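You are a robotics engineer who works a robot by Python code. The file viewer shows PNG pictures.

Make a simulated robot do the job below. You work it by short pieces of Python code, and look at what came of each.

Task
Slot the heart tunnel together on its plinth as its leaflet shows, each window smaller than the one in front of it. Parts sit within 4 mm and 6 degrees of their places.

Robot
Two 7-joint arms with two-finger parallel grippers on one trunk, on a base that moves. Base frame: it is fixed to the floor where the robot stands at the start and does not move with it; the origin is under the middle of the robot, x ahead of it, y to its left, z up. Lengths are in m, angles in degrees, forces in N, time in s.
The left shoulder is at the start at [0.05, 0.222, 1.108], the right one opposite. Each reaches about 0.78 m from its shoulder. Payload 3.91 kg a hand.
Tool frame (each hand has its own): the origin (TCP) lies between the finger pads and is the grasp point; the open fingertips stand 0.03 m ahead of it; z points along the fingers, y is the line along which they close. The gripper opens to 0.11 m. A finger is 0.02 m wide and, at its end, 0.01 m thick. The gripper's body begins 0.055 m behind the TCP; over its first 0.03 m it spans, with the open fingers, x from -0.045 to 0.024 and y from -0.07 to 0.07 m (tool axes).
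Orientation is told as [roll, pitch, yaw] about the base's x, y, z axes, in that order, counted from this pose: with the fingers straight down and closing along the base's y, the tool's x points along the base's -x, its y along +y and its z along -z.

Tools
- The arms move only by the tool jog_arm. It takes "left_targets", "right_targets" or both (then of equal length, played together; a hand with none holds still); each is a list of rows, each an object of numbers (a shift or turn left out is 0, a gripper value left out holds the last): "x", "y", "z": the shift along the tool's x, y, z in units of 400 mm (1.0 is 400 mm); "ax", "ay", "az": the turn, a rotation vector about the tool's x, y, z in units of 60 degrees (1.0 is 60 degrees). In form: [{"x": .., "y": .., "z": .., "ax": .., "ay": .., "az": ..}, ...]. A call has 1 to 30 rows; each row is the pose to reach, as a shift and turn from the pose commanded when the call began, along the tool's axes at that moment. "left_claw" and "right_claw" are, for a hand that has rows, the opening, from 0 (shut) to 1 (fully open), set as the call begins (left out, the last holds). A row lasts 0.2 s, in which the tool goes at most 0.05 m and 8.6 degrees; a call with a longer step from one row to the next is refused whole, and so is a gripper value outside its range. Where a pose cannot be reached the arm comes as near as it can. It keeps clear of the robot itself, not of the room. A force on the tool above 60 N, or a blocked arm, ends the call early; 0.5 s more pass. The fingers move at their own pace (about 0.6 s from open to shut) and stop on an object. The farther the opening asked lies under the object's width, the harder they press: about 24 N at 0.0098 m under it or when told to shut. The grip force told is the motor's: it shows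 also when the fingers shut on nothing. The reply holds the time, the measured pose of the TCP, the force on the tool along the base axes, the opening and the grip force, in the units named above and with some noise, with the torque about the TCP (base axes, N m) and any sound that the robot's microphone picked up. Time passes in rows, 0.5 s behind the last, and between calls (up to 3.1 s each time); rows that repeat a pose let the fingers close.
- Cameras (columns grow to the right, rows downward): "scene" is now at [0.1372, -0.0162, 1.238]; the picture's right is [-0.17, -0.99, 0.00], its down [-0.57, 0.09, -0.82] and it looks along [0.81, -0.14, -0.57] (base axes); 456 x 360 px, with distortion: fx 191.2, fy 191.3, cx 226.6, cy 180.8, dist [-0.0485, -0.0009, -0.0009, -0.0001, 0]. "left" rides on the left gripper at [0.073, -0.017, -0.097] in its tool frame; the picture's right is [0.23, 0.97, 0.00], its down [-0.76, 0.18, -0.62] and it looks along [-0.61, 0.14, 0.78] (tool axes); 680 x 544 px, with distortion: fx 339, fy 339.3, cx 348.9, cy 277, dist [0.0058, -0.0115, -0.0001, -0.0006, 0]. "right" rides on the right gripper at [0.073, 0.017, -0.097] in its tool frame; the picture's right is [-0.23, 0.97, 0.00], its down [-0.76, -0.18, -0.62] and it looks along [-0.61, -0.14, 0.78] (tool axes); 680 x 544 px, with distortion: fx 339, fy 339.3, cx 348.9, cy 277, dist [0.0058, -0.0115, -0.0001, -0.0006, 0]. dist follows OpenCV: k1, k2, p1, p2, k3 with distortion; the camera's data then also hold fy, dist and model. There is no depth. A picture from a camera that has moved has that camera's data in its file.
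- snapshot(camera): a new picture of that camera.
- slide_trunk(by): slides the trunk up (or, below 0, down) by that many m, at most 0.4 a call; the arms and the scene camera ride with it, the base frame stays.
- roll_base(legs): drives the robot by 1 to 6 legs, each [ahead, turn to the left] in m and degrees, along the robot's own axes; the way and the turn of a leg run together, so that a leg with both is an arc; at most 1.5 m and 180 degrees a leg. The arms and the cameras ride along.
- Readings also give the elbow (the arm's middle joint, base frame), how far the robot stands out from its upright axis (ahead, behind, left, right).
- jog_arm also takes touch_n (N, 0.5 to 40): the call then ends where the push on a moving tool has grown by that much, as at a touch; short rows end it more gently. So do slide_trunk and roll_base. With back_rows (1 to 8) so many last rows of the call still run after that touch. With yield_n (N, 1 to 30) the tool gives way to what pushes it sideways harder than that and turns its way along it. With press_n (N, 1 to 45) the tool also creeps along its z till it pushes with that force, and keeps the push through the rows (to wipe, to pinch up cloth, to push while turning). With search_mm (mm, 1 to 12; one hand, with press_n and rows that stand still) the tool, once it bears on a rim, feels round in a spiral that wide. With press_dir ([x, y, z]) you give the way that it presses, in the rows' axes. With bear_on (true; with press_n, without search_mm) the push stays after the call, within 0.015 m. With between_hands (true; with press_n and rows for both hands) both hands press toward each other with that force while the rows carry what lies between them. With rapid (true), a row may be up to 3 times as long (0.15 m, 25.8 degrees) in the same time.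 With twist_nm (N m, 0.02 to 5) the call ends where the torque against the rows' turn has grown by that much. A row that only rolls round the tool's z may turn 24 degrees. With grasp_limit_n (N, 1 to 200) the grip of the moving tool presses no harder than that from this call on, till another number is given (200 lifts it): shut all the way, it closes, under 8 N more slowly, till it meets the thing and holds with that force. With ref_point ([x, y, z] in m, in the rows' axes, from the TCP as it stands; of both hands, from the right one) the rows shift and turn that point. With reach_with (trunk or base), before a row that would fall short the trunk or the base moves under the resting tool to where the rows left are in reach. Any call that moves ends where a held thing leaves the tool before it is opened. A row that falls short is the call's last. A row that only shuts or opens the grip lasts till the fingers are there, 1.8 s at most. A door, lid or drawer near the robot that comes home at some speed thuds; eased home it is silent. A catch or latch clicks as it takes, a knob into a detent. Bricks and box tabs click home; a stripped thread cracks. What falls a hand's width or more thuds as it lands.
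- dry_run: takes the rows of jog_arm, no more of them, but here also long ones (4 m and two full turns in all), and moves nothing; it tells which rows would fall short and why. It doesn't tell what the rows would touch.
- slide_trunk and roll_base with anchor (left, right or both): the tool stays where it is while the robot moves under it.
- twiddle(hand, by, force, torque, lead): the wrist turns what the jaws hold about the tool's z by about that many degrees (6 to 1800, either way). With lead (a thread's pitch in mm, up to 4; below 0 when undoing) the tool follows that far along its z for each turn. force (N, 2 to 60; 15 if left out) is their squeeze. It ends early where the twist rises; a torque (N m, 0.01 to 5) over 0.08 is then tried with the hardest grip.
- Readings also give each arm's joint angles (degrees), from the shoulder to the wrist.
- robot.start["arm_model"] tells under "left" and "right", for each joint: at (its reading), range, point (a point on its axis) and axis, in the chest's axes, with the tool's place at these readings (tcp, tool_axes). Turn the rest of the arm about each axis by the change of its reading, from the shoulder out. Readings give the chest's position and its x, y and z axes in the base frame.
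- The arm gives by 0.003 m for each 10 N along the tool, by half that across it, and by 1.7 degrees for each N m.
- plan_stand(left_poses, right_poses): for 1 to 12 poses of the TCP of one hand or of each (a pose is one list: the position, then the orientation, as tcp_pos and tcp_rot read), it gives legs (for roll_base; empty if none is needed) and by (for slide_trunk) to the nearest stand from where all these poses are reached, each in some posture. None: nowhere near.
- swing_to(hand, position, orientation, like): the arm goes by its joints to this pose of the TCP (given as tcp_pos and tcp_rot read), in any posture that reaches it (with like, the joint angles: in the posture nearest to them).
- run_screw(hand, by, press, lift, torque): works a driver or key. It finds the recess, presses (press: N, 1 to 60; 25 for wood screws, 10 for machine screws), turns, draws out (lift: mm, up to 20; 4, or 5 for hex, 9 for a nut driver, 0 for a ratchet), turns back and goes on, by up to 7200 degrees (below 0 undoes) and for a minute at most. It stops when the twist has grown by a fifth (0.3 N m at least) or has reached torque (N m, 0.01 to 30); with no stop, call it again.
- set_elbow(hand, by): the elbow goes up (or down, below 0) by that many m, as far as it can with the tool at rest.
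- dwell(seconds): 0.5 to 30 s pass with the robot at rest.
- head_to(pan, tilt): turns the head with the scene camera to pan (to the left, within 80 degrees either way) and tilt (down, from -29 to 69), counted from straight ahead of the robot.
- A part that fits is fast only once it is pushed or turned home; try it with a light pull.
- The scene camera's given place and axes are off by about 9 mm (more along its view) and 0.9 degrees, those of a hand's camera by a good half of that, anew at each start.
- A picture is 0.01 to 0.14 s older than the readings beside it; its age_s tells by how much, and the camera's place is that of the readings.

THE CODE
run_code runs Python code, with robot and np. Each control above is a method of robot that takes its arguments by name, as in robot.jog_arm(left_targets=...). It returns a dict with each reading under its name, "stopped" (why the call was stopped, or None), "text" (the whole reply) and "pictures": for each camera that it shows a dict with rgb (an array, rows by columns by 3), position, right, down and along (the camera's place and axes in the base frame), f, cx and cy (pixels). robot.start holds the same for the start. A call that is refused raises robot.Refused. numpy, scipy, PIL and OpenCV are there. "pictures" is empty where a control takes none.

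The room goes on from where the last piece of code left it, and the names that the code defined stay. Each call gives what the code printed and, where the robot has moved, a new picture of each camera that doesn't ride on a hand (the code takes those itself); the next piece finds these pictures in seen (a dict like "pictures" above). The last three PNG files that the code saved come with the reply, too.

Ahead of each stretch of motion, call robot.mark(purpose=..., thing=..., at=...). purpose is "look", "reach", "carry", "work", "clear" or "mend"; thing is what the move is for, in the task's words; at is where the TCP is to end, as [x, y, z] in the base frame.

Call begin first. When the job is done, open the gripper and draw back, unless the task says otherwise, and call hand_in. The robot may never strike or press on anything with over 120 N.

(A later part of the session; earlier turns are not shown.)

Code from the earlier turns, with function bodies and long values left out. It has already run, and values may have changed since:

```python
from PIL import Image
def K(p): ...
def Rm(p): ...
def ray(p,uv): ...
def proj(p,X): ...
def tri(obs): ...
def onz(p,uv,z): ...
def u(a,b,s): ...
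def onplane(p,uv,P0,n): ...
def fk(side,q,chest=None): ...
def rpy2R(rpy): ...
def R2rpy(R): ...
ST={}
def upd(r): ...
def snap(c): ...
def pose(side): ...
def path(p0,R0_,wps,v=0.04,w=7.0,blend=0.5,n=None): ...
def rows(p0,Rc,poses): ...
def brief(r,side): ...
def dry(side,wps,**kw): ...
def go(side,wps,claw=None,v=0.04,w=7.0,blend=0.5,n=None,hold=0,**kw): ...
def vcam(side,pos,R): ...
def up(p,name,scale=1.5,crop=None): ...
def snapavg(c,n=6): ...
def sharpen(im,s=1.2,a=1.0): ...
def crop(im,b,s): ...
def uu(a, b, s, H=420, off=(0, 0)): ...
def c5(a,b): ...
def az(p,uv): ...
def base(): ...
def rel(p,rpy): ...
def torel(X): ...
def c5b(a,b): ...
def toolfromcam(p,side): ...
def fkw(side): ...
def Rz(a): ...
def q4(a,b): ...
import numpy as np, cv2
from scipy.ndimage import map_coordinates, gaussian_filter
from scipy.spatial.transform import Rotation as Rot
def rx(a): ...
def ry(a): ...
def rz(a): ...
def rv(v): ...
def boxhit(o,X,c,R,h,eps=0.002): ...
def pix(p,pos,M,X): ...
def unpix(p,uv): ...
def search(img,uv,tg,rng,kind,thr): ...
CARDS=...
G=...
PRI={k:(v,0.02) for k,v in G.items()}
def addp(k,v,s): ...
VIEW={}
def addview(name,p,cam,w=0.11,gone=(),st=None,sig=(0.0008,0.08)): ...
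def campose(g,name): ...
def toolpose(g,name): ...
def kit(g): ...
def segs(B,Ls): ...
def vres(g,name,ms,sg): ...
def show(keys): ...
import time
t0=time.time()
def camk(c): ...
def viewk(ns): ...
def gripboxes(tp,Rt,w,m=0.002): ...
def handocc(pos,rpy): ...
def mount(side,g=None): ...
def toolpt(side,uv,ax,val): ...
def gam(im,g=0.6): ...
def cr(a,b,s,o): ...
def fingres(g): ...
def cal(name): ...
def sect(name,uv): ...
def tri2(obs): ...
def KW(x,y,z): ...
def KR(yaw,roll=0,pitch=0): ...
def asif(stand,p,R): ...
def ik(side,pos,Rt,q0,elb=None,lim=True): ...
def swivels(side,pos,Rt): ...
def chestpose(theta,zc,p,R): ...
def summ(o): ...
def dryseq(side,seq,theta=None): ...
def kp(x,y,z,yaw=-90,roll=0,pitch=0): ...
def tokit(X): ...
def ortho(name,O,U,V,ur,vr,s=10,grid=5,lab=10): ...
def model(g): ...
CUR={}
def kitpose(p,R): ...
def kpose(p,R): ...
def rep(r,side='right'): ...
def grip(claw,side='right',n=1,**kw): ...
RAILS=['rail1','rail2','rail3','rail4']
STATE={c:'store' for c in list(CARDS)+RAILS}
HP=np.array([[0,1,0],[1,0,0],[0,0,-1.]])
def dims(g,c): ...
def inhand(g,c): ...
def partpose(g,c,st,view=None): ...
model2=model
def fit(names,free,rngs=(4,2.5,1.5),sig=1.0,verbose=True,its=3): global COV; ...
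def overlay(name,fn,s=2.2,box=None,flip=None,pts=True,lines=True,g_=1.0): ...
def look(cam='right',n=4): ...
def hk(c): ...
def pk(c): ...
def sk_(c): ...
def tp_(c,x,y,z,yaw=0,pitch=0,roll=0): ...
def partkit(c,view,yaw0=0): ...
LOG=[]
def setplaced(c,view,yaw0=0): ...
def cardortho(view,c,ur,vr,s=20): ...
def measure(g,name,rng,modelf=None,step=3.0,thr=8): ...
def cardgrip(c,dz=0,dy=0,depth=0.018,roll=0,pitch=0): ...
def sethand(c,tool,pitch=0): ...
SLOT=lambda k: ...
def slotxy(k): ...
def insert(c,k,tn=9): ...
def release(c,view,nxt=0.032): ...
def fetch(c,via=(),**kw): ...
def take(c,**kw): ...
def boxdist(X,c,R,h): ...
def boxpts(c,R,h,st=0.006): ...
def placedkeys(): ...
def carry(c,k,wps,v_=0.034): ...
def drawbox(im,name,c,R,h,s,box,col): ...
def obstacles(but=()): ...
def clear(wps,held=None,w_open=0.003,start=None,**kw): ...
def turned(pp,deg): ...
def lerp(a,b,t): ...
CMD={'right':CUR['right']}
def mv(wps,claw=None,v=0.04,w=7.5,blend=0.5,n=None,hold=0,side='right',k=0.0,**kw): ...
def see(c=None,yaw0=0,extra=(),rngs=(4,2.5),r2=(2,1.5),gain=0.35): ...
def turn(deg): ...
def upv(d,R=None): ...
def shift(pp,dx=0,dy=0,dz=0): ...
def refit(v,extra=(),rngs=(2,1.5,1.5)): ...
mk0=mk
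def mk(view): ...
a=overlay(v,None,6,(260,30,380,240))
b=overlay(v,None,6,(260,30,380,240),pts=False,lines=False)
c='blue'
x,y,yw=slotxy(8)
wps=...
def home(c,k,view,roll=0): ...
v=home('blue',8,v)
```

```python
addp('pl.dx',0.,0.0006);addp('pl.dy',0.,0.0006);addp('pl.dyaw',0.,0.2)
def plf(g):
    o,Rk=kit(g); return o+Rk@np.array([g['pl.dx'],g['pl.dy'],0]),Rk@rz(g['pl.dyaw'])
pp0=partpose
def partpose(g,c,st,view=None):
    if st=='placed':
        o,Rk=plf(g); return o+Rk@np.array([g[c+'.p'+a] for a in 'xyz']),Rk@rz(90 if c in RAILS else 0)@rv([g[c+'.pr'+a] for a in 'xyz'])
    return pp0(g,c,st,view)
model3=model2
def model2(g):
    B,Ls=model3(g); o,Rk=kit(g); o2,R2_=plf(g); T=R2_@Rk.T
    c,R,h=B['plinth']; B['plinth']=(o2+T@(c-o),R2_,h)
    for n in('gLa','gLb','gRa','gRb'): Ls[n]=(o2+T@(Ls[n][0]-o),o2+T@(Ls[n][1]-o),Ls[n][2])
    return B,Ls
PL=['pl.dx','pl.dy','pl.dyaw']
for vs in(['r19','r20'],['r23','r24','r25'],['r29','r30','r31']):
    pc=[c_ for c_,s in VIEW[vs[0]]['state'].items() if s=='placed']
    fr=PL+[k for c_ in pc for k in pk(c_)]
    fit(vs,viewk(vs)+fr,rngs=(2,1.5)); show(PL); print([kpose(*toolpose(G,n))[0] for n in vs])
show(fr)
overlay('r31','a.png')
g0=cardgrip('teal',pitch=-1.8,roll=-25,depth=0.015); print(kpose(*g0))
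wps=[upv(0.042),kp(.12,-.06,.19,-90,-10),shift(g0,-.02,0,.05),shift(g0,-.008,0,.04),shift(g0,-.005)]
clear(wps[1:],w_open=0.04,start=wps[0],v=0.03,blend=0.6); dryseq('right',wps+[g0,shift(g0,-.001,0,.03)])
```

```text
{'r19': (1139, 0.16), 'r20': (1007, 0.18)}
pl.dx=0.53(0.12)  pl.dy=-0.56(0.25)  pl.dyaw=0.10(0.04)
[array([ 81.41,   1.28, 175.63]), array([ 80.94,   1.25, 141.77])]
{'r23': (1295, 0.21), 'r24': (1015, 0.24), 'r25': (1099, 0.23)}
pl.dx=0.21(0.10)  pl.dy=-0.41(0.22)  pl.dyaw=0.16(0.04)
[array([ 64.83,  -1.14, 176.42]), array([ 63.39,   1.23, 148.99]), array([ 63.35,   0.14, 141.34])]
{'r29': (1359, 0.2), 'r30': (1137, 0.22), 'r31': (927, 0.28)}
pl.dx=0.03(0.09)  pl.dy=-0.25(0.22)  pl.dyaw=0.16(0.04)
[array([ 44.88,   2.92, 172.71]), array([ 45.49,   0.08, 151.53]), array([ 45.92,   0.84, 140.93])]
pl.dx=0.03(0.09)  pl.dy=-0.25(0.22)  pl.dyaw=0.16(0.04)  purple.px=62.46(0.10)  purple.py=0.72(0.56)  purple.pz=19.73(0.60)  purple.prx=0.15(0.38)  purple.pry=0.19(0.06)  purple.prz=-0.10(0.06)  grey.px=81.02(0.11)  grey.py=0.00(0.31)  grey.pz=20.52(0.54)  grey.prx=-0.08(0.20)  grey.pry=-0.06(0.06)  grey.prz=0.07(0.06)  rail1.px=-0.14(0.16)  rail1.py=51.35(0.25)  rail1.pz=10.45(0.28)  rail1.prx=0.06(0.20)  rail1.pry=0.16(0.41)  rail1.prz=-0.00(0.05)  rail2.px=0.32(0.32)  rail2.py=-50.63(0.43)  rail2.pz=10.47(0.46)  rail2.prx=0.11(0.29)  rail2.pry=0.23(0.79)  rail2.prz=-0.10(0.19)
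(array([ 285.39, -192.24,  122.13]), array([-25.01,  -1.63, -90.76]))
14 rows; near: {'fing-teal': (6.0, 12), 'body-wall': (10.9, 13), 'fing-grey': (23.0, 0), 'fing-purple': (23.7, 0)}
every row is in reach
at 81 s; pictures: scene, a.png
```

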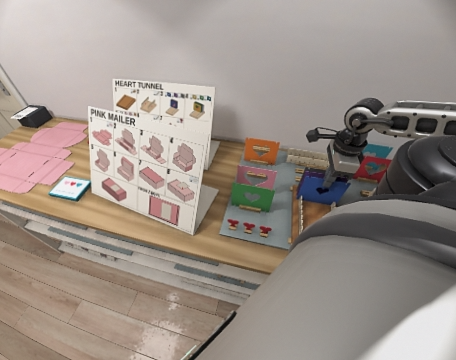

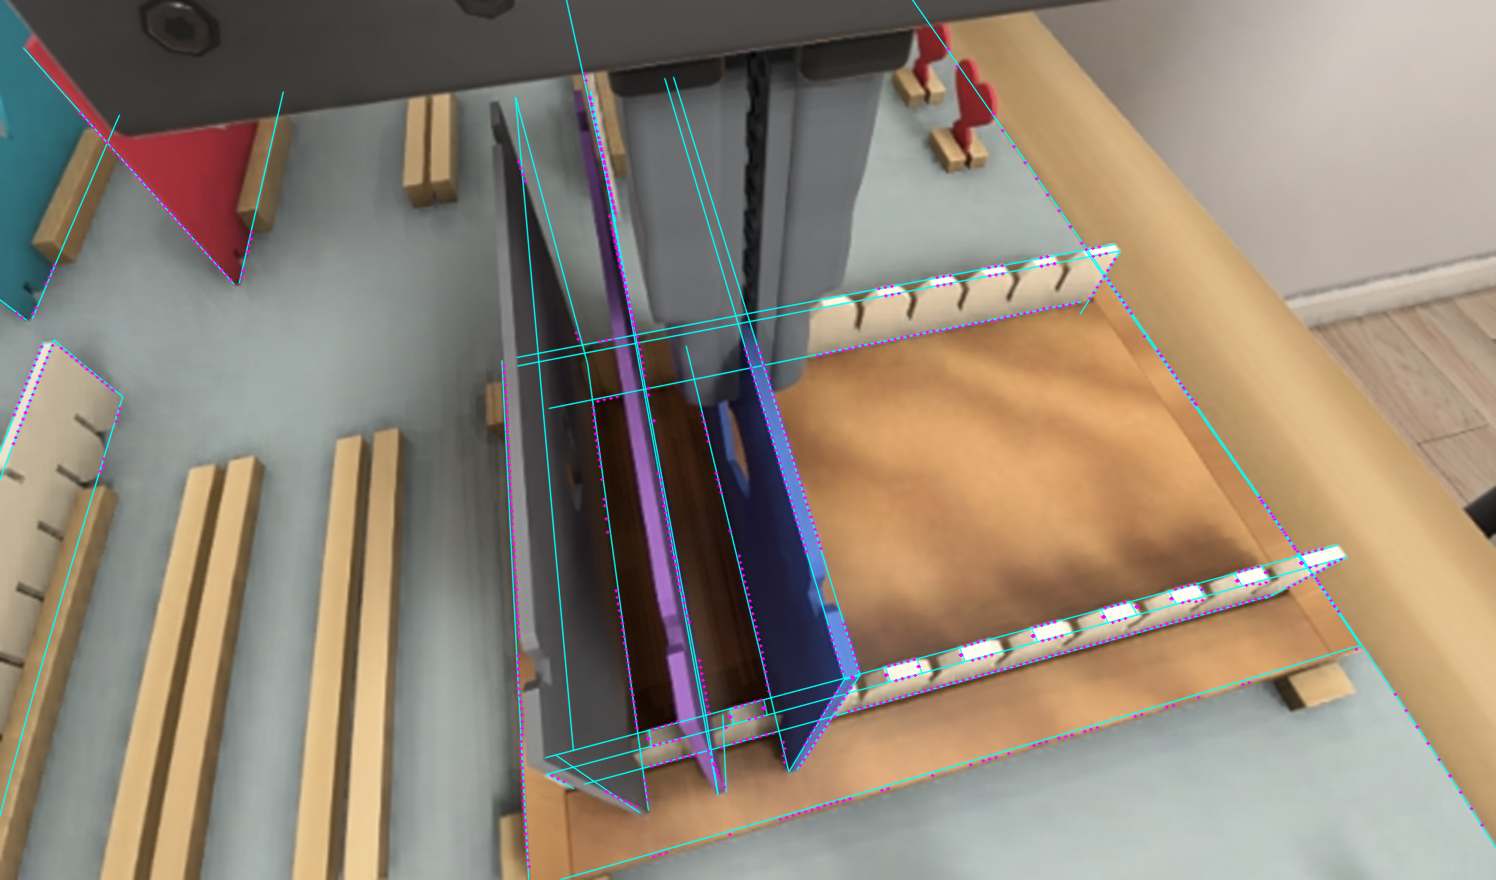

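```python
def scanlean(view,c,rg=np.arange(-4.5,4.51,0.1)):
    v=VIEW[view];pos,M=campose(G,view);p=v['p'];H,Wd=p['rgb'].shape[:2]; gb=gripboxes(*toolpose(G,view),v['w'],0.001)
    B,_=mk(view)(G); occ=gb+[b for n,b in B.items() if v['state'].get(n)=='held']
    sc=[]; ys=np.r_[np.linspace(-.045,.045,40),np.linspace(.055,.061,4),-np.linspace(.055,.061,4)]; g=dict(G)
    for a in rg:
        g[c+'.pry']=a; o,R=partpose(g,c,'placed'); X=o+np.c_[ys*0,ys,ys*0+.110]@R.T
        uv=pix(p,pos,M,X); ok=(uv[:,0]>5)&(uv[:,0]<Wd-6)&(uv[:,1]>5)&(uv[:,1]<H-6)&((X-pos)@M[2]>0.02)
        for b in occ: ok&=~boxhit(pos,X,*b,0)
        if ok.sum()<6: sc.append(0); continue
        def col(d):
            q=pix(p,pos,M,X[ok]+d*R[:,0]); return np.stack([map_coordinates(v['img'][...,k],[q[:,1],q[:,0]],order=1) for k in range(3)],-1)
        m=col(0); ref=np.array(COL[c],float); ch=m/np.linalg.norm(m,axis=1)[:,None]@(ref/np.linalg.norm(ref))
        e=np.minimum(np.linalg.norm(col(.0006)-col(.0015),axis=1),np.linalg.norm(col(-.0006)-col(-.0015),axis=1))-np.linalg.norm(col(.0005)-col(-.0005),axis=1)
        sc.append(np.mean(np.clip(e,-20,60)*(ch>0.965)))
    sc=np.array(sc); i=np.argmax(sc)
    return (float(rg[i]),float(sc[i]))
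COL=dict(grey=(150,150,155),purple=(165,100,190),blue=(85,125,205),teal=(70,160,170),green=(100,180,105),yellow=(225,195,65),orange=(245,145,70),red=(215,70,85),pink=(245,165,185),white=(245,240,230))
def leans(view):
    out={}
    for c,s in VIEW[view]['state'].items():
        if s=='placed' and c in CARDS:
            a,sc=scanlean(view,c)
            if sc>6: G[c+'.pry']=a; PRI[c+'.pry']=(a,0.3)
            out[c]=(round(a,1),round(sc))
    return out
def see(c=None,yaw0=0,extra=(),rngs=(4,2.5),r2=(2,1.5),gain=0.35,newhand=None):
    v=look(); old=set(VIEW[v]['skip'])
    VIEW[v]['skip']=old|{c}|{n for n,s in STATE.items() if s=='placed' and n in CARDS}
    fit([v],viewk([v]),rngs=rngs,verbose=False); VIEW[v]['skip']=old
    if newhand is not None: sethand(c,toolpose(G,v),newhand); G[c+'.hy']=-0.0003
    ln=leans(v)
    fit([v],viewk([v])+(hk(c) if c else [])+list(extra)+[n+'.pry' for n in ln],rngs=r2); a=toolpose(G,v); b=CMD['right']
    ko,Rk=kit(G); e=(Rk.T@(a[0]-b[0])*1000).round(2); er=np.degrees(Rot.from_matrix(Rk.T@a[1]@b[1].T@Rk).as_rotvec()).round(2)
    print(v,'tool',kpose(*a),'off cmd',e,er,'viewfix',np.array([G[k] for k in viewk([v])[:3]]).round(4)); LOG.append((v,e,er))
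    if c: show(hk(c)); print(c,partkit(c,v,yaw0))
    if extra: show(extra)
    if ln: print('leans',ln)
    CUR['right']=a; CMD['right']=lerp(b,a,gain)
    return v
def placedkeys(): return []
def slotxy(k):
    o,R=plf(G); d=(G['rail1.px']+G['rail2.px'])/2; X=tokit(o+R@np.array([SLOT(k)+d,(G['rail1.py']+G['rail2.py'])/2,0]))
    return X[0],X[1],G['pl.dyaw']+np.degrees((G['rail2.px']-G['rail1.px'])/0.102)*0.6
print(leans('r31'),leans('r30'))
setplaced('blue',v)
robot.mark(purpose="clear",thing="blue panel",at=upv(.035)[0].tolist())
r=grip(0.065); r=mv([upv(0.036)],v=0.02,n=2)
robot.mark(purpose="reach",thing="teal panel",at=g0[0].tolist())
r=mv(wps[1:],claw=0.37,v=0.03,blend=0.6,hold=1)
v=see(extra=sk_('teal'))
overlay(v,'a.png',pts=False)
```

```text
{'purple': (2.1, 38), 'grey': (1.8, 44)} {'purple': (1.4, 48), 'grey': (1.0, 44)}
t 81.7 stop None kit [ 44.06  -1.08 140.08] [ -0.1   -0.   -89.61] F [-0.5 -0.2 -0.2] T [-0.01 -0.02  0.01] w 0.0081 g 0.0 q [81.1, 121.5, -103.0, 121.5, -97.1, 70.1, -34.2] elb [-0.12 -0.21  0.43] chest 1.2398
t 82.6 stop None kit [ 46.16  -1.08 176.28] [ -0.1   -0.   -89.61] F [ 0.2 -0.8 -0.2] T [ 0.01 -0.    0.  ] w 0.0081 g 0.1 q [80.8, 123.7, -95.2, 123.2, -92.9, 76.5, -35.4] elb [-0.13 -0.22  0.44] chest 1.2399
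t 85.7 stop None kit [ 281.05 -195.48  122.58] [-25.23  -1.71 -90.83] F [ 0.2  0.1 -0.6] T [-0.01  0.    0.  ] w 0.0409 g 0.0 q [64.7, 84.5, -103.4, 32.3, -84.5, 67.6, -82.2] elb [ 0.   -0.08  0.39] chest 1.2409
{'r32': (633, 0.09)}
r32 tool (array([ 282.06, -194.06,  121.19]), array([-25.2 ,  -1.76, -90.97])) off cmd [ 1.68 -1.82 -0.94] [-0.18 -0.21 -0.13] viewfix [ 0.0002 -0.0003 -0.0006]
teal.x=289.50(0.22)  teal.y=-205.38(0.54)  teal.yaw=-0.11(0.05)  teal.tilt=1.89(0.07)
leans {'purple': (-4.5, 0), 'blue': (-4.5, 0), 'grey': (-4.5, 0)}
at 86 s; pictures: scene, a.png
```

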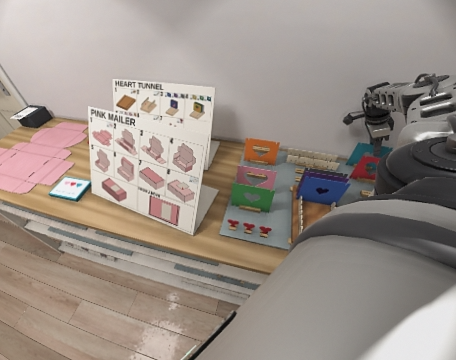

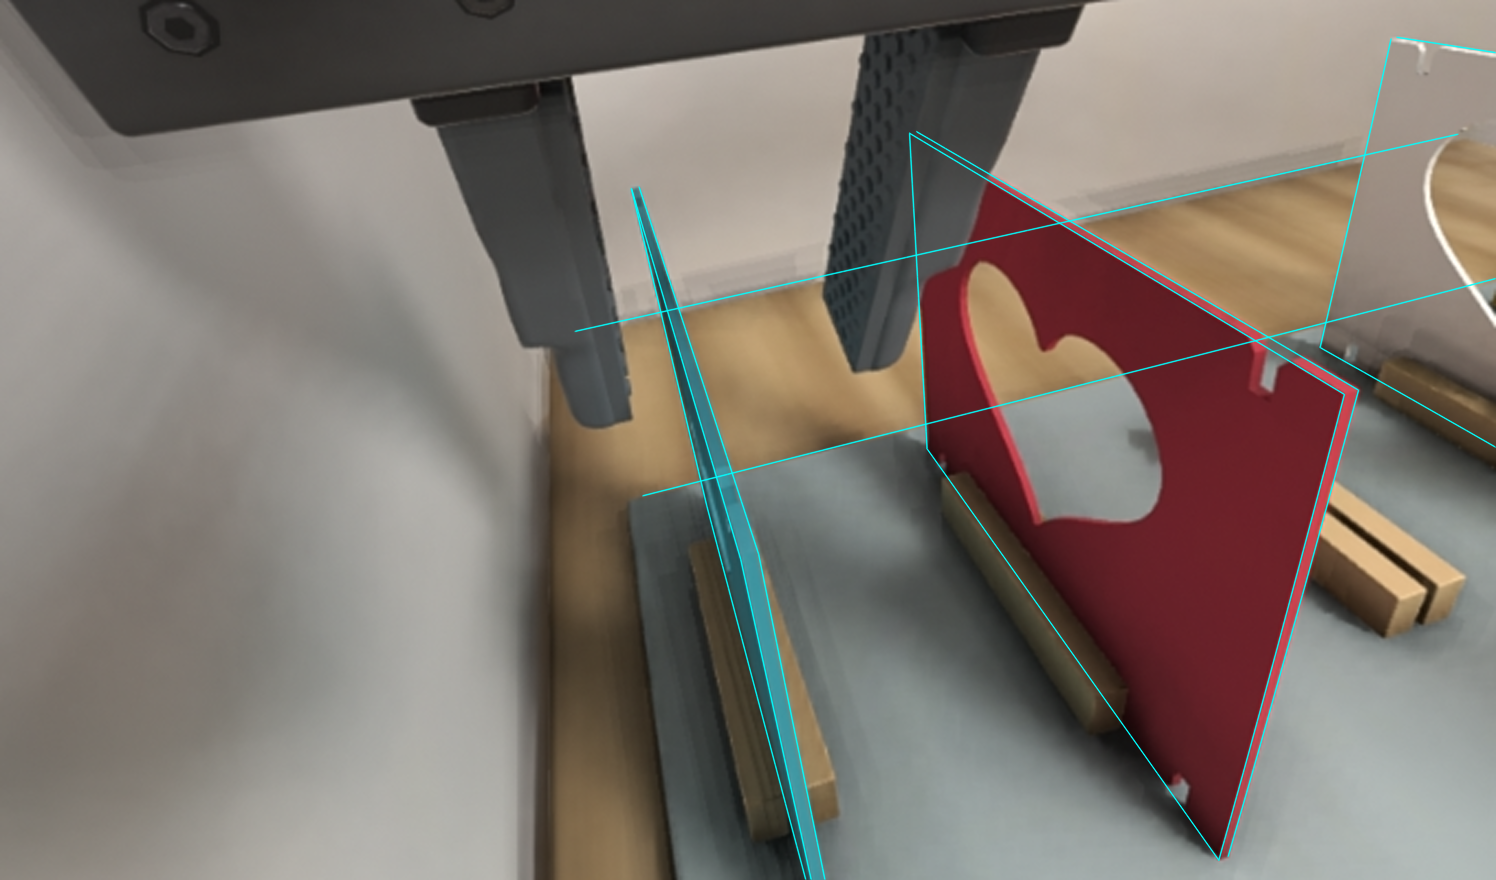

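```python
def sethand(c,tool,pitch=0):
    tp,Rt=tool; p,R=partpose(G,c,'store'); R=kit(G)[1]@ry(pitch); h=Rt.T@(p-tp); rr=np.degrees(Rot.from_matrix(HP.T@Rt.T@R).as_rotvec())
    addp(c+'.hx',h[0],0.0006);addp(c+'.hy',0.,0.0008);addp(c+'.hz',h[2],0.0005);addp(c+'.hrx',rr[0],0.2);addp(c+'.hry',0.,0.5);addp(c+'.hrz',0.,0.4)
    STATE[c]='held'
g0=cardgrip('teal',pitch=-1.8,roll=-25,depth=0.015)
r=mv([shift(g0,-.0003,0,.0003)],n=2,k=0.6,touch_n=6)
if not r['stopped']:
    r=grip(0.0)
    c='teal'; sethand(c,CUR['right'],-1.8); v=see(c,rngs=(2.5,2),r2=(2.5,1.5),newhand=-1.8)
    overlay(v,'a.png',pts=True)
    x,y,yw=slotxy(7)
    wps=[tp_(c,.2885,-.205,.022,0,-1.6),tp_(c,.262,-.195,.10,0,-1),tp_(c,.235,-.17,.15),tp_(c,x+.02,-.02,.156),tp_(c,x-.008,-.003,.143,yw),tp_(c,x-.003,y,.10,yw),tp_(c,x,y,.052,yw)]
    clear(wps+[tp_(c,x,y,.0205,yw)],c,v=0.034,blend=0.7); dryseq('right',wps+[tp_(c,x,y,.015,yw)])
    clear([shift(tp_(c,x,y,.0205,yw),0,0,.04)],w_open=0.008,start=tp_(c,x,y,.0205,yw))
```

```text
t 86.5 stop None kit [ 282.85 -193.36  122.08] [-25.22  -1.75 -90.73] F [ 0.5 -0.2  0. ] T [0.   0.02 0.  ] w 0.0409 g 0.1 q [64.6, 83.6, -103.3, 30.7, -84.0, 67.8, -83.0] elb [ 0.01 -0.08  0.39] chest 1.2409
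t 87.1 stop None kit [ 283.15 -193.28  122.18] [-25.33  -1.85 -90.73] F [ 0.8 -0.6  0.5] T [-0.02 -0.12 -0.03] w 0.0012 g 21.4 q [64.6, 83.6, -103.3, 30.8, -84.1, 67.7, -82.8] elb [ 0.   -0.08  0.39] chest 1.2409
{'r33': (583, 0.08)}
r33 tool (array([ 285.33, -191.77,  121.81]), array([-25.15,  -1.83, -90.92])) off cmd [ 0.32  0.21 -0.98] [-0.21 -0.33 -0.11] viewfix [ 0.0005 -0.     -0.0008]
teal.hx=39.19(0.35)  teal.hy=0.33(0.14)  teal.hz=116.21(0.46)  teal.hrx=25.14(0.16)  teal.hry=-0.33(0.08)  teal.hrz=-0.09(0.10)
teal (array([ 290.01, -205.67,    0.06]), array([ 0.  , -2.39, -0.06]))
leans {'purple': (-4.5, 0), 'blue': (-4.5, 0), 'grey': (-4.5, 0)}
19 rows; near: {'part-rail1': (-0.9, 18), 'part-rail2': (-0.8, 18), 'part-plinth': (0.5, 18), 'fing-blue': (1.1, 18), 'body-wall': (6.1, 0), 'part-blue': (16.1, 18), 'fing-purple': (19.4, 18), 'cam-wall': (23.6, 0), 'part-grey': (24.2, 11), 'part-purple': (24.6, 12)}
every row is in reach
3 rows; near: {'fing-blue': (2.6, 0), 'fing-purple': (17.1, 0)}
at 87 s; pictures: scene, a.png
```

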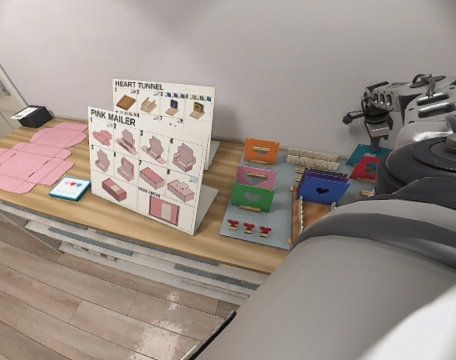

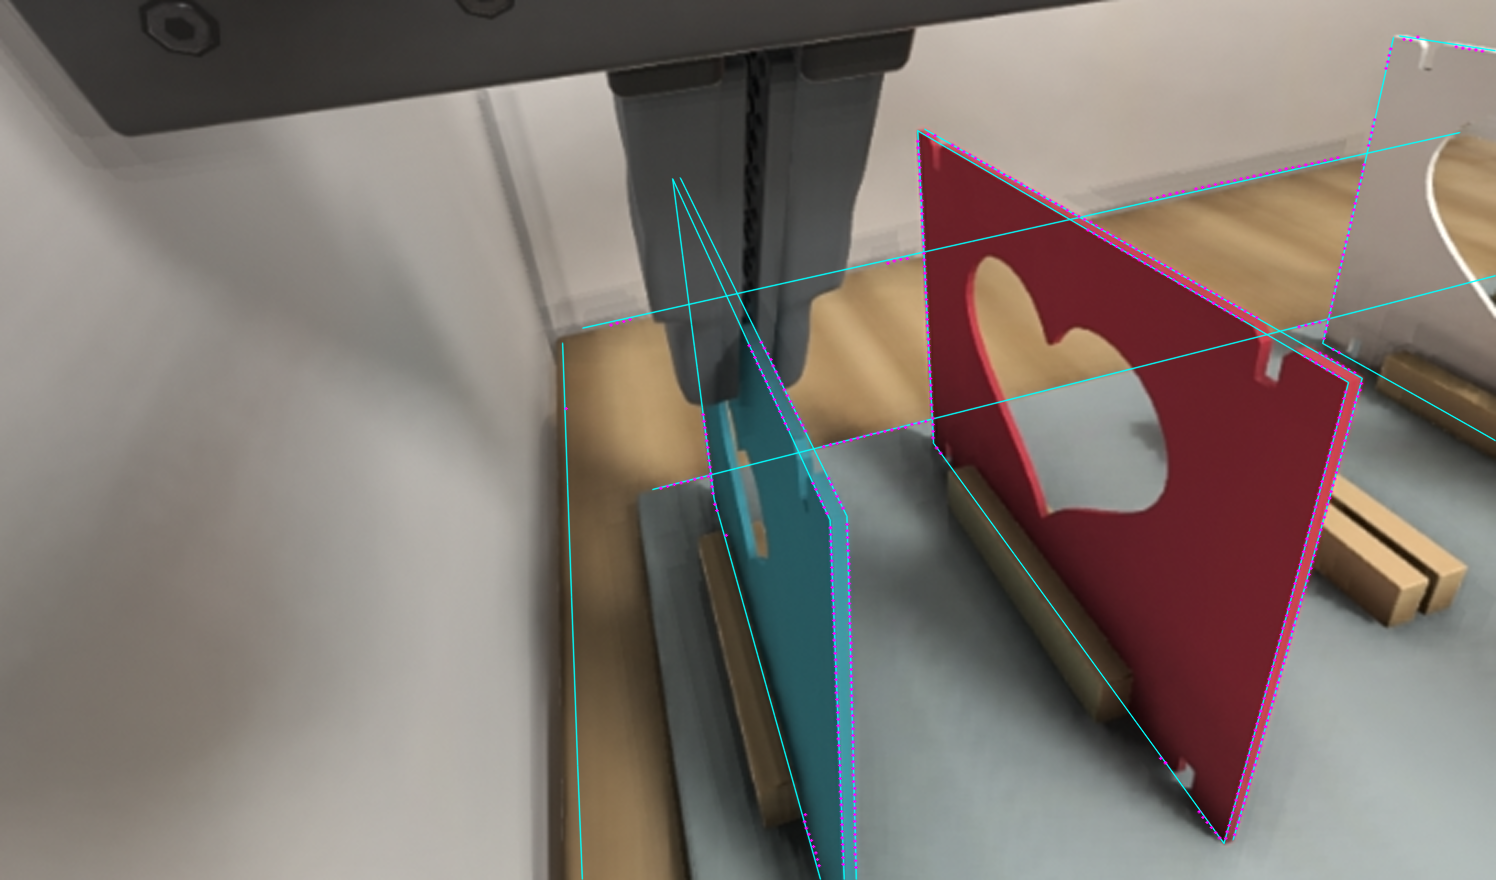

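```python
wps[0]=tp_(c,.289,-.2055,.022,0,-2.0)
v=carry('teal',7,wps)
overlay(v,'a.png',pts=True)
```

```text
t 91.1 stop None kit [ 28.23  13.96 175.08] [-25.3    0.21 -89.38] F [-0.3  0.1  0.5] T [0. 0. 0.] w 0.0012 g 21.4 q [42.2, 108.5, -66.9, 126.1, -97.7, 88.3, -12.7] elb [-0.05 -0.15  0.47] chest 1.2407
{'r34': (1226, 0.2)}
r34 tool (array([ 28.81,  14.76, 174.95]), array([-25.25,   0.2 , -89.42])) off cmd [1.38 0.68 1.1 ] [-0.11  0.08  0.11] viewfix [0.0005 0.0008 0.    ]
teal.hx=39.39(0.30)  teal.hy=-0.48(0.08)  teal.hz=116.21(0.46)  teal.hrx=25.16(0.15)  teal.hry=0.09(0.05)  teal.hrz=0.01(0.09)
teal (array([27.53,  0.81, 53.06]), array([-0.09,  0.52,  0.43]))
rail1.px=0.12(0.15)  rail2.px=0.60(0.30)
leans {'purple': (2.2, 43), 'blue': (0.2, 46), 'grey': (1.9, 24)}
at 91 s; pictures: scene, a.png
```

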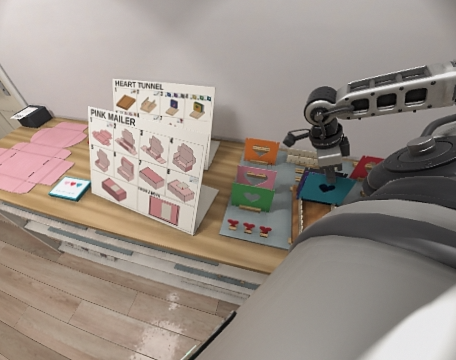

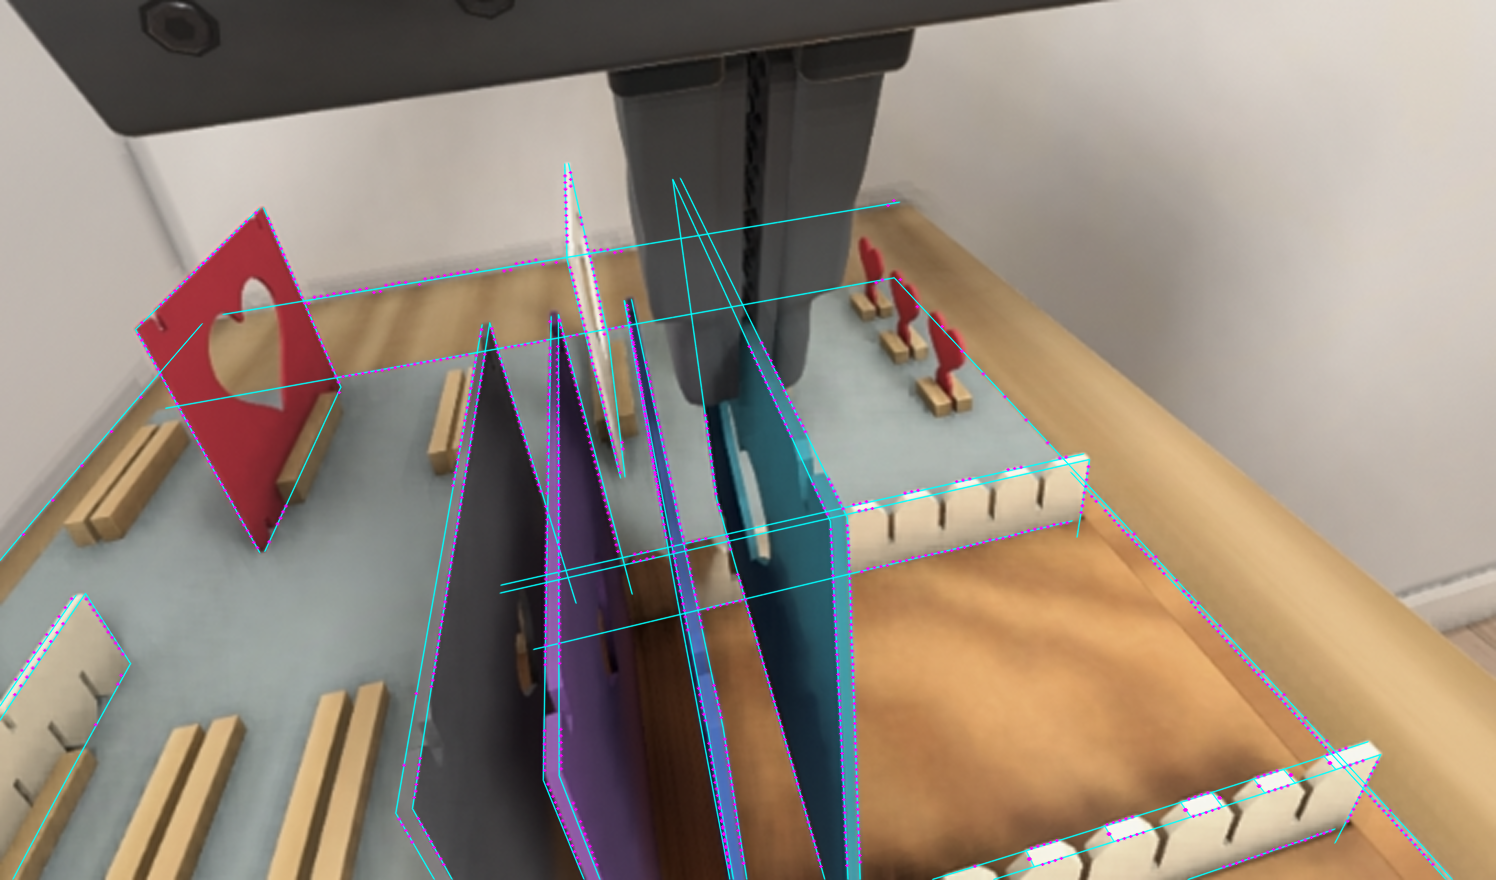

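```python
v=home('teal',7,v)
overlay(v,'a.png',pts=False,lines=False)
```

```text
t 92.4 stop None kit [ 26.69  15.23 152.78] [-25.1   -0.36 -89.65] F [ 0.2 -0.   0.9] T [ 0.02 -0.06 -0.01] w 0.0012 g 21.6 q [40.4, 106.6, -69.3, 125.7, -101.0, 85.0, -10.3] elb [-0.04 -0.15  0.47] chest 1.2407
{'r35': (1335, 0.24)}
r35 tool (array([ 26.78,  14.17, 152.39]), array([-25.11,  -0.35, -89.64])) off cmd [-0.37  0.43  0.32] [ 0.01 -0.05  0.18] viewfix [-0.0005 -0.0002 -0.001 ]
teal.hx=39.46(0.31)  teal.hy=-0.18(0.08)  teal.hz=116.14(0.46)  teal.hrx=25.17(0.15)  teal.hry=-0.06(0.05)  teal.hrz=-0.10(0.10)
teal (array([27.08,  0.6 , 30.49]), array([ 0.06, -0.25,  0.39]))
leans {'purple': (0.5, 45), 'blue': (-0.9, 56), 'grey': (0.3, 30)}
t 94.3 stop stopped in row 6 (right hand): the force on the tool changed by as much as was asked; the commanded pose now lies on the row's line, as far along as the tool got kit [ 27.25  12.2  143.88] [-25.2    0.15 -89.47] F [-0.1 -0.2 -0.3] T [-0.02 -0.05 -0.06] w 0.0012 g 21.9 q [39.4, 105.6, -70.2, 124.7, -101.8, 83.7, -10.1] elb [-0.04 -0.14  0.47] chest 1.2406
    ["stopped in row 6 (right hand): the force on the tool changed by as much as was asked; the commanded pose now lies on the row's line, as far along as the tool got"]
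{'r36': (1407, 0.26)}
r36 tool (array([ 27.12,  13.6 , 142.23]), array([-25.13,  -0.05, -89.55])) off cmd [-0.68 -0.07 -1.56] [0.04 0.04 0.11] viewfix [ 0.0002  0.0012 -0.0003]
teal.hx=39.21(0.34)  teal.hy=-0.31(0.10)  teal.hz=116.22(0.46)  teal.hrx=25.10(0.16)  teal.hry=0.00(0.06)  teal.hrz=-0.19(0.13)
teal (array([26.61, -0.27, 20.38]), array([-0.03,  0.11,  0.25]))
leans {'purple': (0.5, 50), 'blue': (-1.0, 59), 'grey': (0.2, 33)}
at 94 s; pictures: scene, a.png
```

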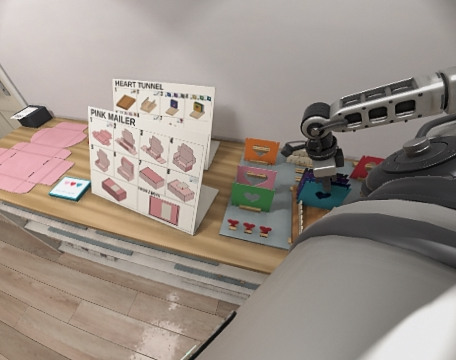

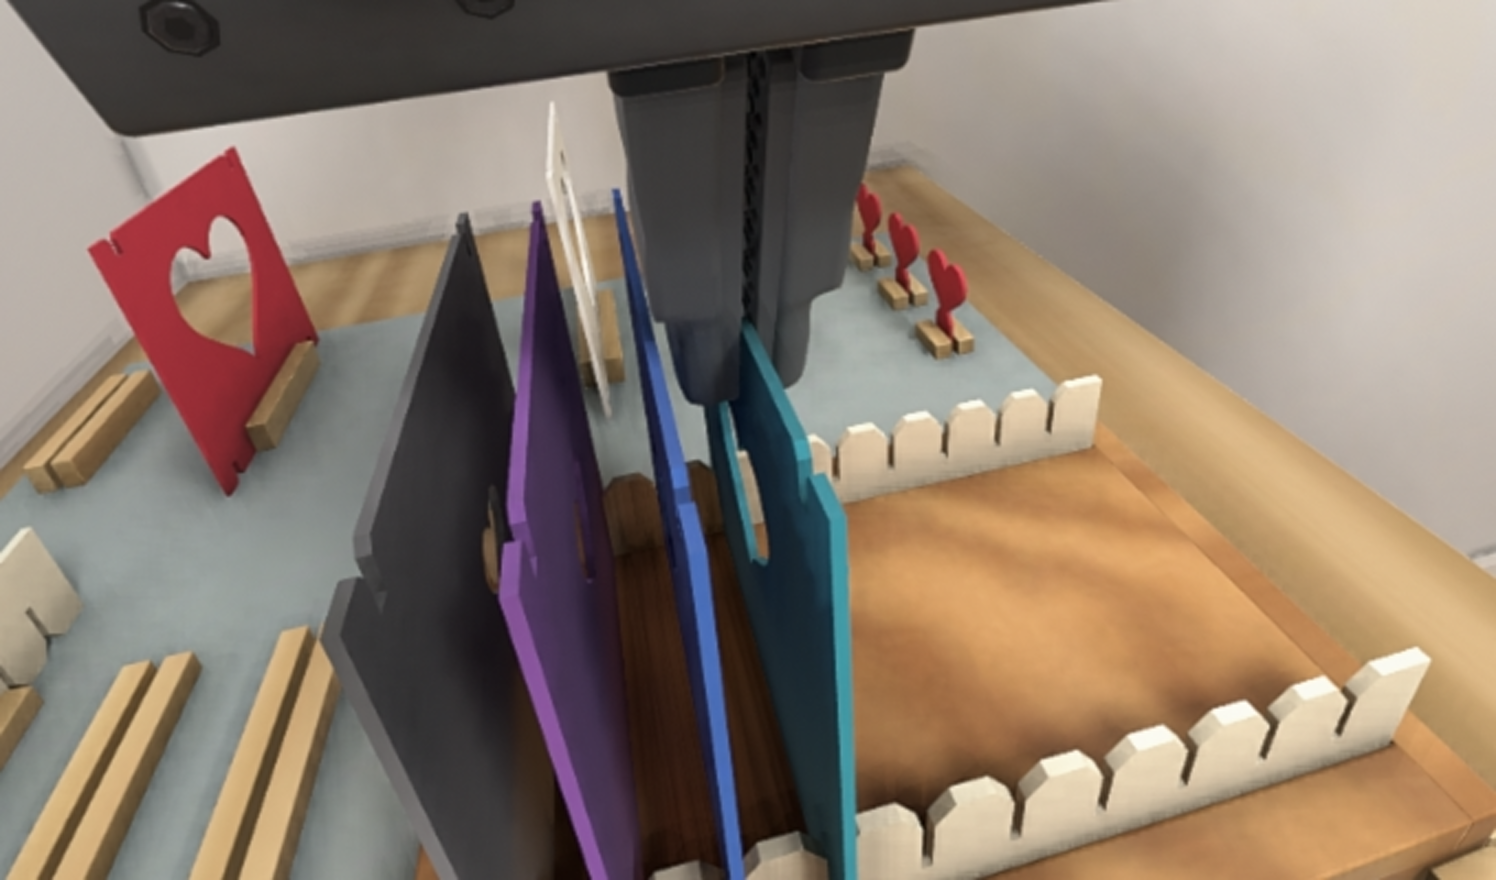

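```python
setplaced('teal',v)
for c_ in STATE:
    if STATE[c_]=='placed' and c_ in CARDS: PRI[c_+'.pry']=(G[c_+'.pry'],1.0)
g0=cardgrip('green',dy=-0.005)
wps=[upv(0.04),kp(0.0,.12,.175),shift(g0,0,0,.046),g0]
clear(wps[1:],w_open=0.024,start=wps[0],v=0.03,blend=0.6)
seq=wps+[shift(g0,0,0,.07),kp(-.005,0,.19),kp(.009,0,.14),kp(.009,0,.18),cardgrip('yellow',.046),cardgrip('yellow'),cardgrip('yellow',.07),kp(-.015,0,.19),kp(-.009,0,.14),kp(-.009,0,.18),cardgrip('orange',.046),cardgrip('orange'),cardgrip('orange',.15)]
dryseq('right',seq)
```

```text
10 rows; near: {'fing-green': (7.6, 8), 'fing-teal': (17.8, 2), 'fing-blue': (18.5, 2), 'cam-mailer': (24.1, 9)}
every row is in reach
at 94 s; pictures: scene
```

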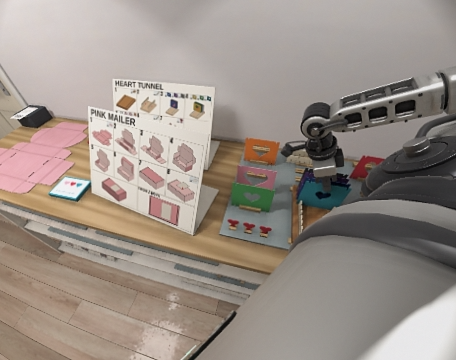

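```python
def letgo(c):
    robot.mark(purpose="clear",thing=c+" panel",at=upv(.036)[0].tolist())
    r=grip(0.065); return mv([upv(0.036)],v=0.02,n=2)
def take(c,**kw):
    r=mv([cardgrip(c,**kw)],claw=0.0,n=2,hold=1,k=0.7)
    if ST['right_grip_force']<15: grip(0.0)
    sethand(c,CUR['right']); v=see(c,rngs=(2.5,2),r2=(2.5,1.5),newhand=0)
    assert 0.0008<ST['right_gripper_width']<0.0026
    return v
letgo('teal')
v=fetch('green',via=[kp(0.0,.12,.177)])
overlay(v,'a.png',pts=False)
p,a=kpose(*CUR['right']); q,_=kpose(*cardgrip('green'))
if np.abs(p-q).max()<4:
    v=take('green'); overlay(v,'b.png',pts=False)
```

```text
t 94.9 stop None kit [ 27.15  12.2  143.88] [-25.2    0.15 -89.47] F [-0.1  0.4  0.1] T [-0.01  0.02  0.03] w 0.008 g 0.0 q [39.4, 105.6, -70.2, 124.7, -101.8, 83.7, -10.1] elb [-0.04 -0.14  0.47] chest 1.2407
t 95.8 stop None kit [ 25.76  14.77 179.88] [-25.2    0.05 -89.47] F [ 0.6  0.5 -0.3] T [-0.   -0.02 -0.01] w 0.008 g 0.0 q [41.6, 109.4, -65.9, 127.2, -97.3, 88.0, -12.2] elb [-0.05 -0.15  0.48] chest 1.2407
t 98.0 stop None kit [-15.5  203.05 121.68] [ -0.3    0.1  -90.11] F [-0.3 -0.5 -0.7] T [-0.02 -0.01 -0.01] w 0.0243 g 0.0 q [43.0, 81.9, -62.3, 124.7, -105.8, 78.2, 8.4] elb [ 0.01 -0.08  0.38] chest 1.2407
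{'r37': (484, 0.14)}
r37 tool (array([-14.83, 203.96, 123.33]), array([ -0.04,   0.02, -90.25])) off cmd [ 0.02 -0.95  1.33] [-0.04  0.01 -0.25] viewfix [-0.0002  0.0007  0.0011]
green.x=-15.05(0.20)  green.y=204.55(0.32)  green.yaw=0.02(0.08)  green.tilt=1.87(0.12)
leans {'purple': (-4.5, 0), 'blue': (-4.5, 0), 'grey': (-4.5, 0), 'teal': (-4.5, 0)}
t 98.6 stop None kit [-15.48 203.44 121.78] [ -0.3    0.   -90.11] F [ 0.6 -1.8  2.6] T [ 0.01 -0.02 -0.01] w 0.001 g 23.9 q [43.0, 81.8, -62.3, 124.7, -105.9, 78.3, 8.5] elb [ 0.01 -0.07  0.38] chest 1.2408
{'r38': (379, 0.08)}
r38 tool (array([-14.54, 206.26, 123.29]), array([ -0.17,   0.02, -90.14])) off cmd [0.22 1.28 1.9 ] [-0.19  0.03 -0.25] viewfix [-0.0003  0.001   0.0008]
green.hx=-0.43(0.24)  green.hy=-0.50(0.24)  green.hz=123.20(0.49)  green.hrx=0.12(0.15)  green.hry=-0.05(0.12)  green.hrz=0.11(0.14)
green (array([-15.08, 205.47,   0.1 ]), array([-0.05, -0.03, -0.02]))
leans {'purple': (-4.5, 0), 'blue': (-4.5, 0), 'grey': (-4.5, 0), 'teal': (-4.5, 0)}
at 99 s; pictures: scene, a.png, b.png
```

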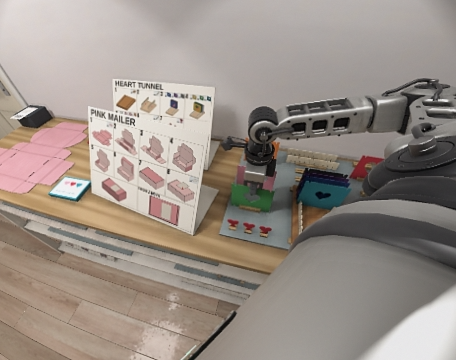

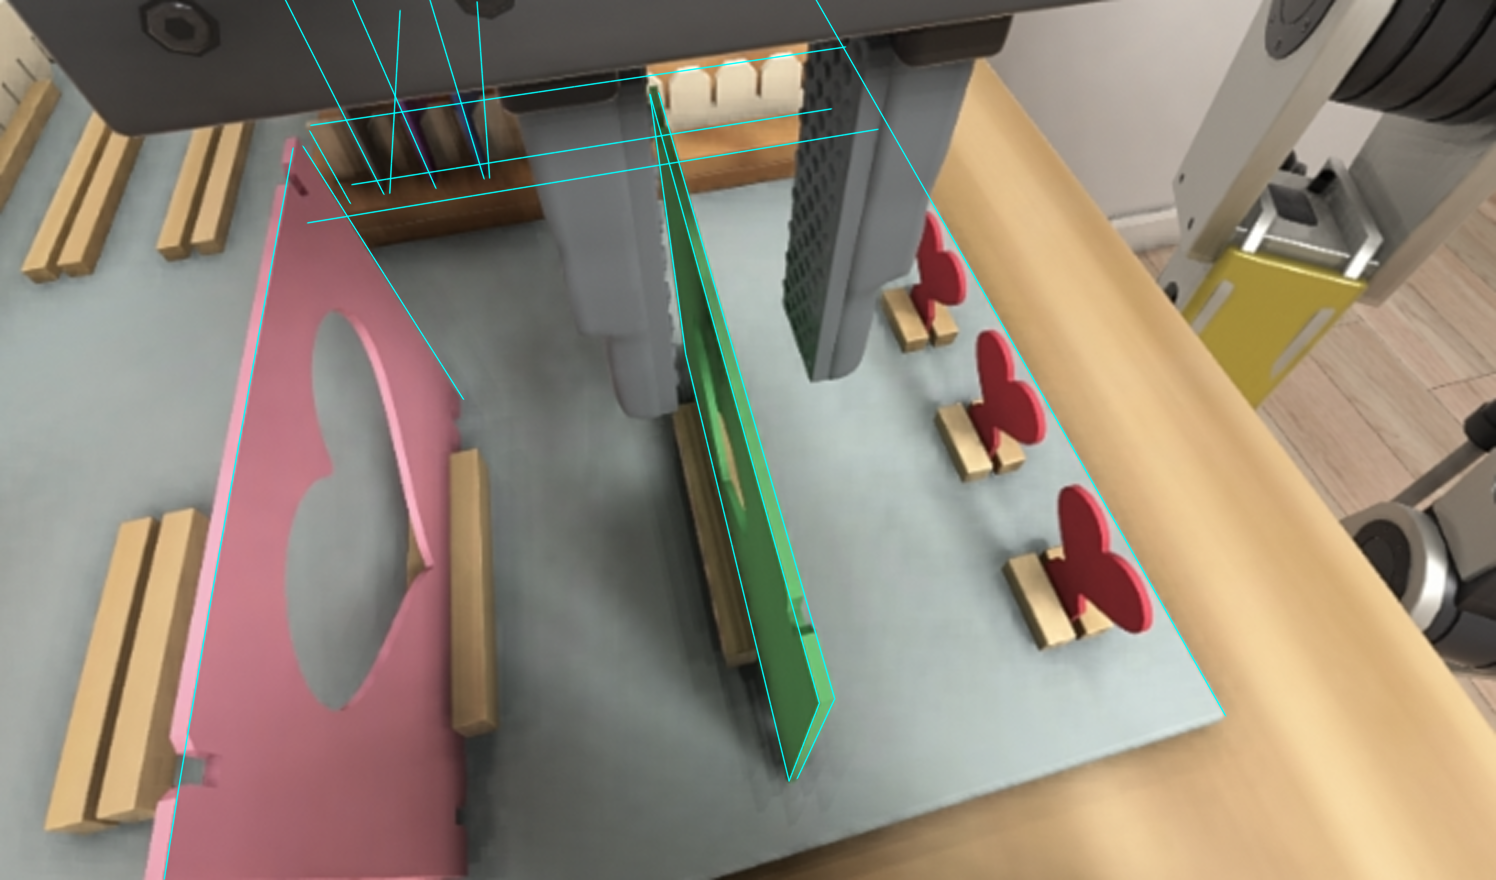

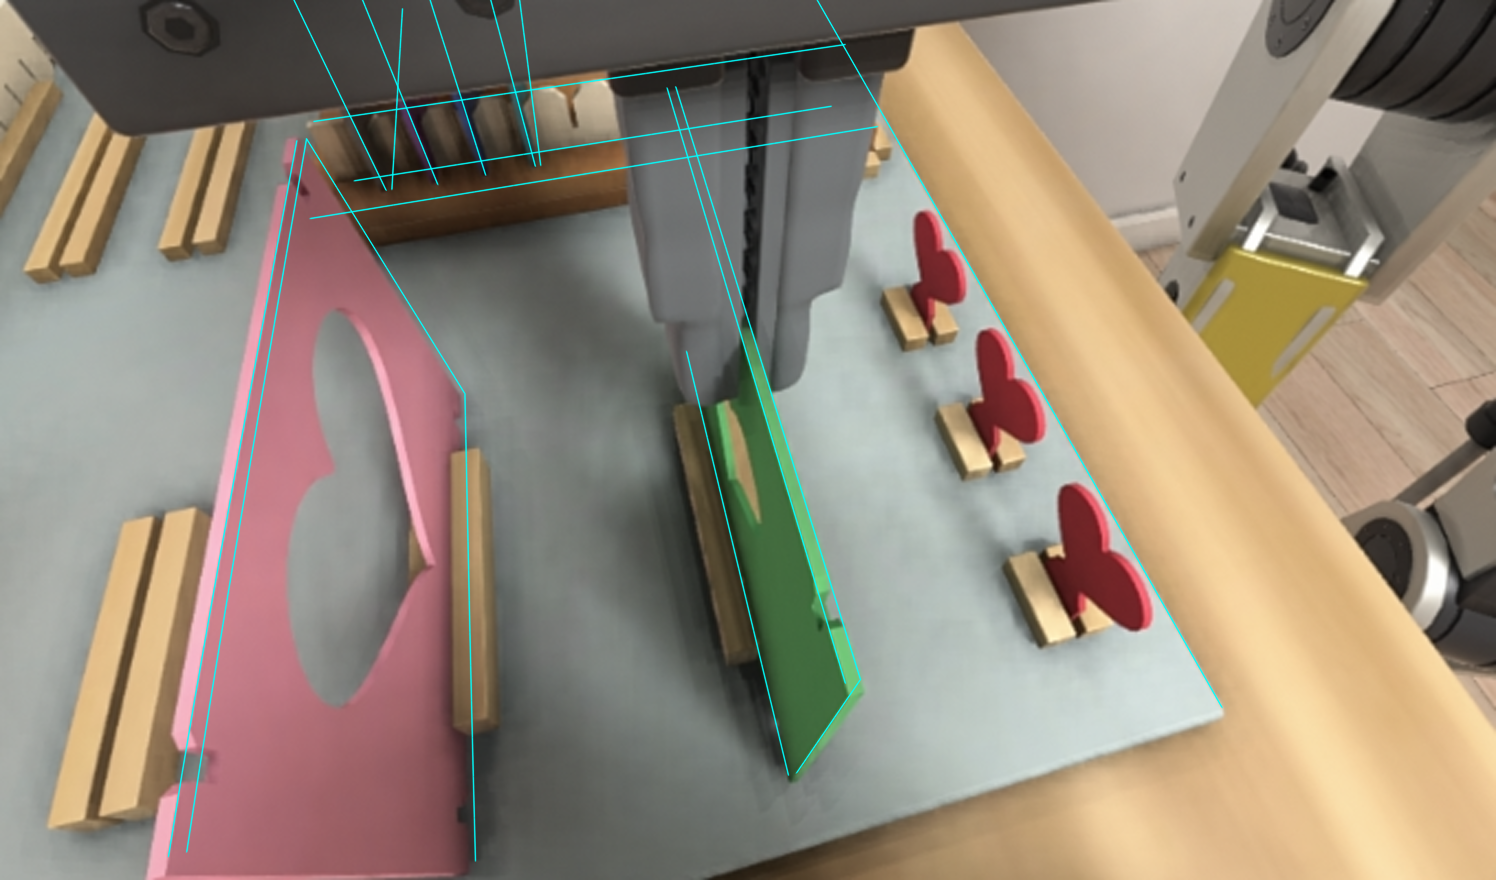

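```python
_src=None
def score(v,rng=1.2):
    ms=measure(G,v,rng); r=vres(G,v,ms,segs(*mk(v)(G))); return float(np.sum(np.exp(-r**2/(2*0.35**2))))
def multistart(v,keys,starts,rngs=(2.2,1.5)):
    best=None
    for s in starts:
        for k,a in zip(keys,s): G[k]=a
        fit([v],keys,rngs=rngs,verbose=False,its=2)
        sc=score(v)-3*sum(((G[k]-PRI[k][0])/PRI[k][1])**2 for k in keys)
        if best is None or sc>best[0]: best=(sc,[G[k] for k in keys])
    for k,a in zip(keys,best[1]): G[k]=a
    return best[0]
def fitpose(v,skip=()):
    old=set(VIEW[v]['skip']); VIEW[v]['skip']=old|set(skip); keys=viewk([v])
    for k in keys: G[k]=0.
    fit([v],keys,rngs=(4,2.5),verbose=False); s0=[G[k] for k in keys]
    st=[s0,[0]*6]+[list(np.eye(6)[i]*s*0.0013) for i in range(3) for s in(1,-1)]
    sc=multistart(v,keys,st); VIEW[v]['skip']=old; return sc
def fithand(v,c):
    old=set(VIEW[v]['skip']); B,Ls=mk(v)(G); VIEW[v]['skip']={n.split('/')[0] for n in list(B)+list(Ls)}-{c}
    keys=hk(c); s0=np.array([PRI[k][0] for k in keys]); s0[1]=-0.0004
    sc=multistart(v,keys,[s0+np.array([d,0,0,0,0,0]) for d in(0,-.0008,.0008,-.0016,.0016,-.0025,.0025)]); VIEW[v]['skip']=old; return sc
def sethand(c,tool,pitch=0):
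    tp,Rt=tool; p,R=partpose(G,c,'store'); R=kit(G)[1]@ry(pitch); h=Rt.T@(p-tp); rr=np.degrees(Rot.from_matrix(HP.T@Rt.T@R).as_rotvec())
    addp(c+'.hx',h[0],0.0015);addp(c+'.hy',-0.0003,0.0005);addp(c+'.hz',h[2],0.0005);addp(c+'.hrx',rr[0],0.2);addp(c+'.hry',0.,0.4);addp(c+'.hrz',0.,0.3)
    STATE[c]='held'
def see(c=None,yaw0=0,extra=(),rngs=None,r2=(1.8,1.5),gain=0.35,newhand=None):
    v=look(); fitpose(v,{c}|{n for n,s in STATE.items() if s=='placed' and n in CARDS})
    if newhand is not None: sethand(c,toolpose(G,v),newhand); fithand(v,c)
    ln=leans(v); ln={k:a for k,a in ln.items() if a[1]>6}
    fit([v],viewk([v])+(hk(c) if c else [])+list(extra)+[n+'.pry' for n in ln],rngs=(1.8,1.5)); a=toolpose(G,v); b=CMD['right']
    ko,Rk=kit(G); e=(Rk.T@(a[0]-b[0])*1000).round(2); er=np.degrees(Rot.from_matrix(Rk.T@a[1]@b[1].T@Rk).as_rotvec()).round(2)
    print(v,'tool',kpose(*a),'off cmd',e,er,'viewfix',np.array([G[k] for k in viewk([v])[:3]]).round(4)); LOG.append((v,e,er))
    if c: show(hk(c)); print(c,partkit(c,v,yaw0))
    if extra: show(extra)
    if ln: print('leans',ln)
    CUR['right']=a; CMD['right']=lerp(b,a,gain)
    return v
model4=model2
def model2(g):
    B,Ls=model4(g); o,Rk=kit(g)
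    for n,y in(('matL',g['my1']),('matR',g['my0'])):
        Ls[n]=(o+Rk@np.array([g['mx0']+.003,y,0]),o+Rk@np.array([0.30,y,0]),'edge')
    return B,Ls
look0=look
def look(cam='right',n=4):
    v=look0(cam,n); y=tokit(VIEW[v]['p']['position'])[1]
    if not 0.2795<y<0.30: VIEW[v]['skip'].add('matL')
    VIEW[v]['skip'].add('matR'); return v
for n in VIEW: VIEW[n]['skip']=set(VIEW[n]['skip'])|{'matL','matR'}
for n in('r37','r38'): VIEW[n]['skip'].discard('matL')
G['green.x']=-0.0150;G['green.y']=0.2049;G['green.yaw']=0;G['green.tilt']=1.95
t0=time.time()
for n in('r37','r38'):
    print(fitpose(n,{'grey','purple','blue','teal'}|({'green'} if n=='r38' else set())),kpose(*toolpose(G,n)),[round(G[k]*1000,2) for k in viewk([n])[:3]])
v='r38'; sethand('green',toolpose(G,v)); print(fithand(v,'green')); show(hk('green')); print(partkit('green',v),time.time()-t0)
fit([v],viewk([v])+hk('green'),rngs=(1.5,))
CUR['right']=toolpose(G,v); CMD['right']=lerp(cardgrip('green'),CUR['right'],0.35)
overlay(v,'a.png')
```

```text
Traceback (most recent call last):
  File "code66", line 51, in <module>
    for n in VIEW: VIEW[n]['skip']=set(VIEW[n]['skip'])|{'matL','matR'}
                                       ~~~~~~~^^^^^^^^
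KeyError: 'skip'
at 99 s; pictures: none, as the robot has not moved
```

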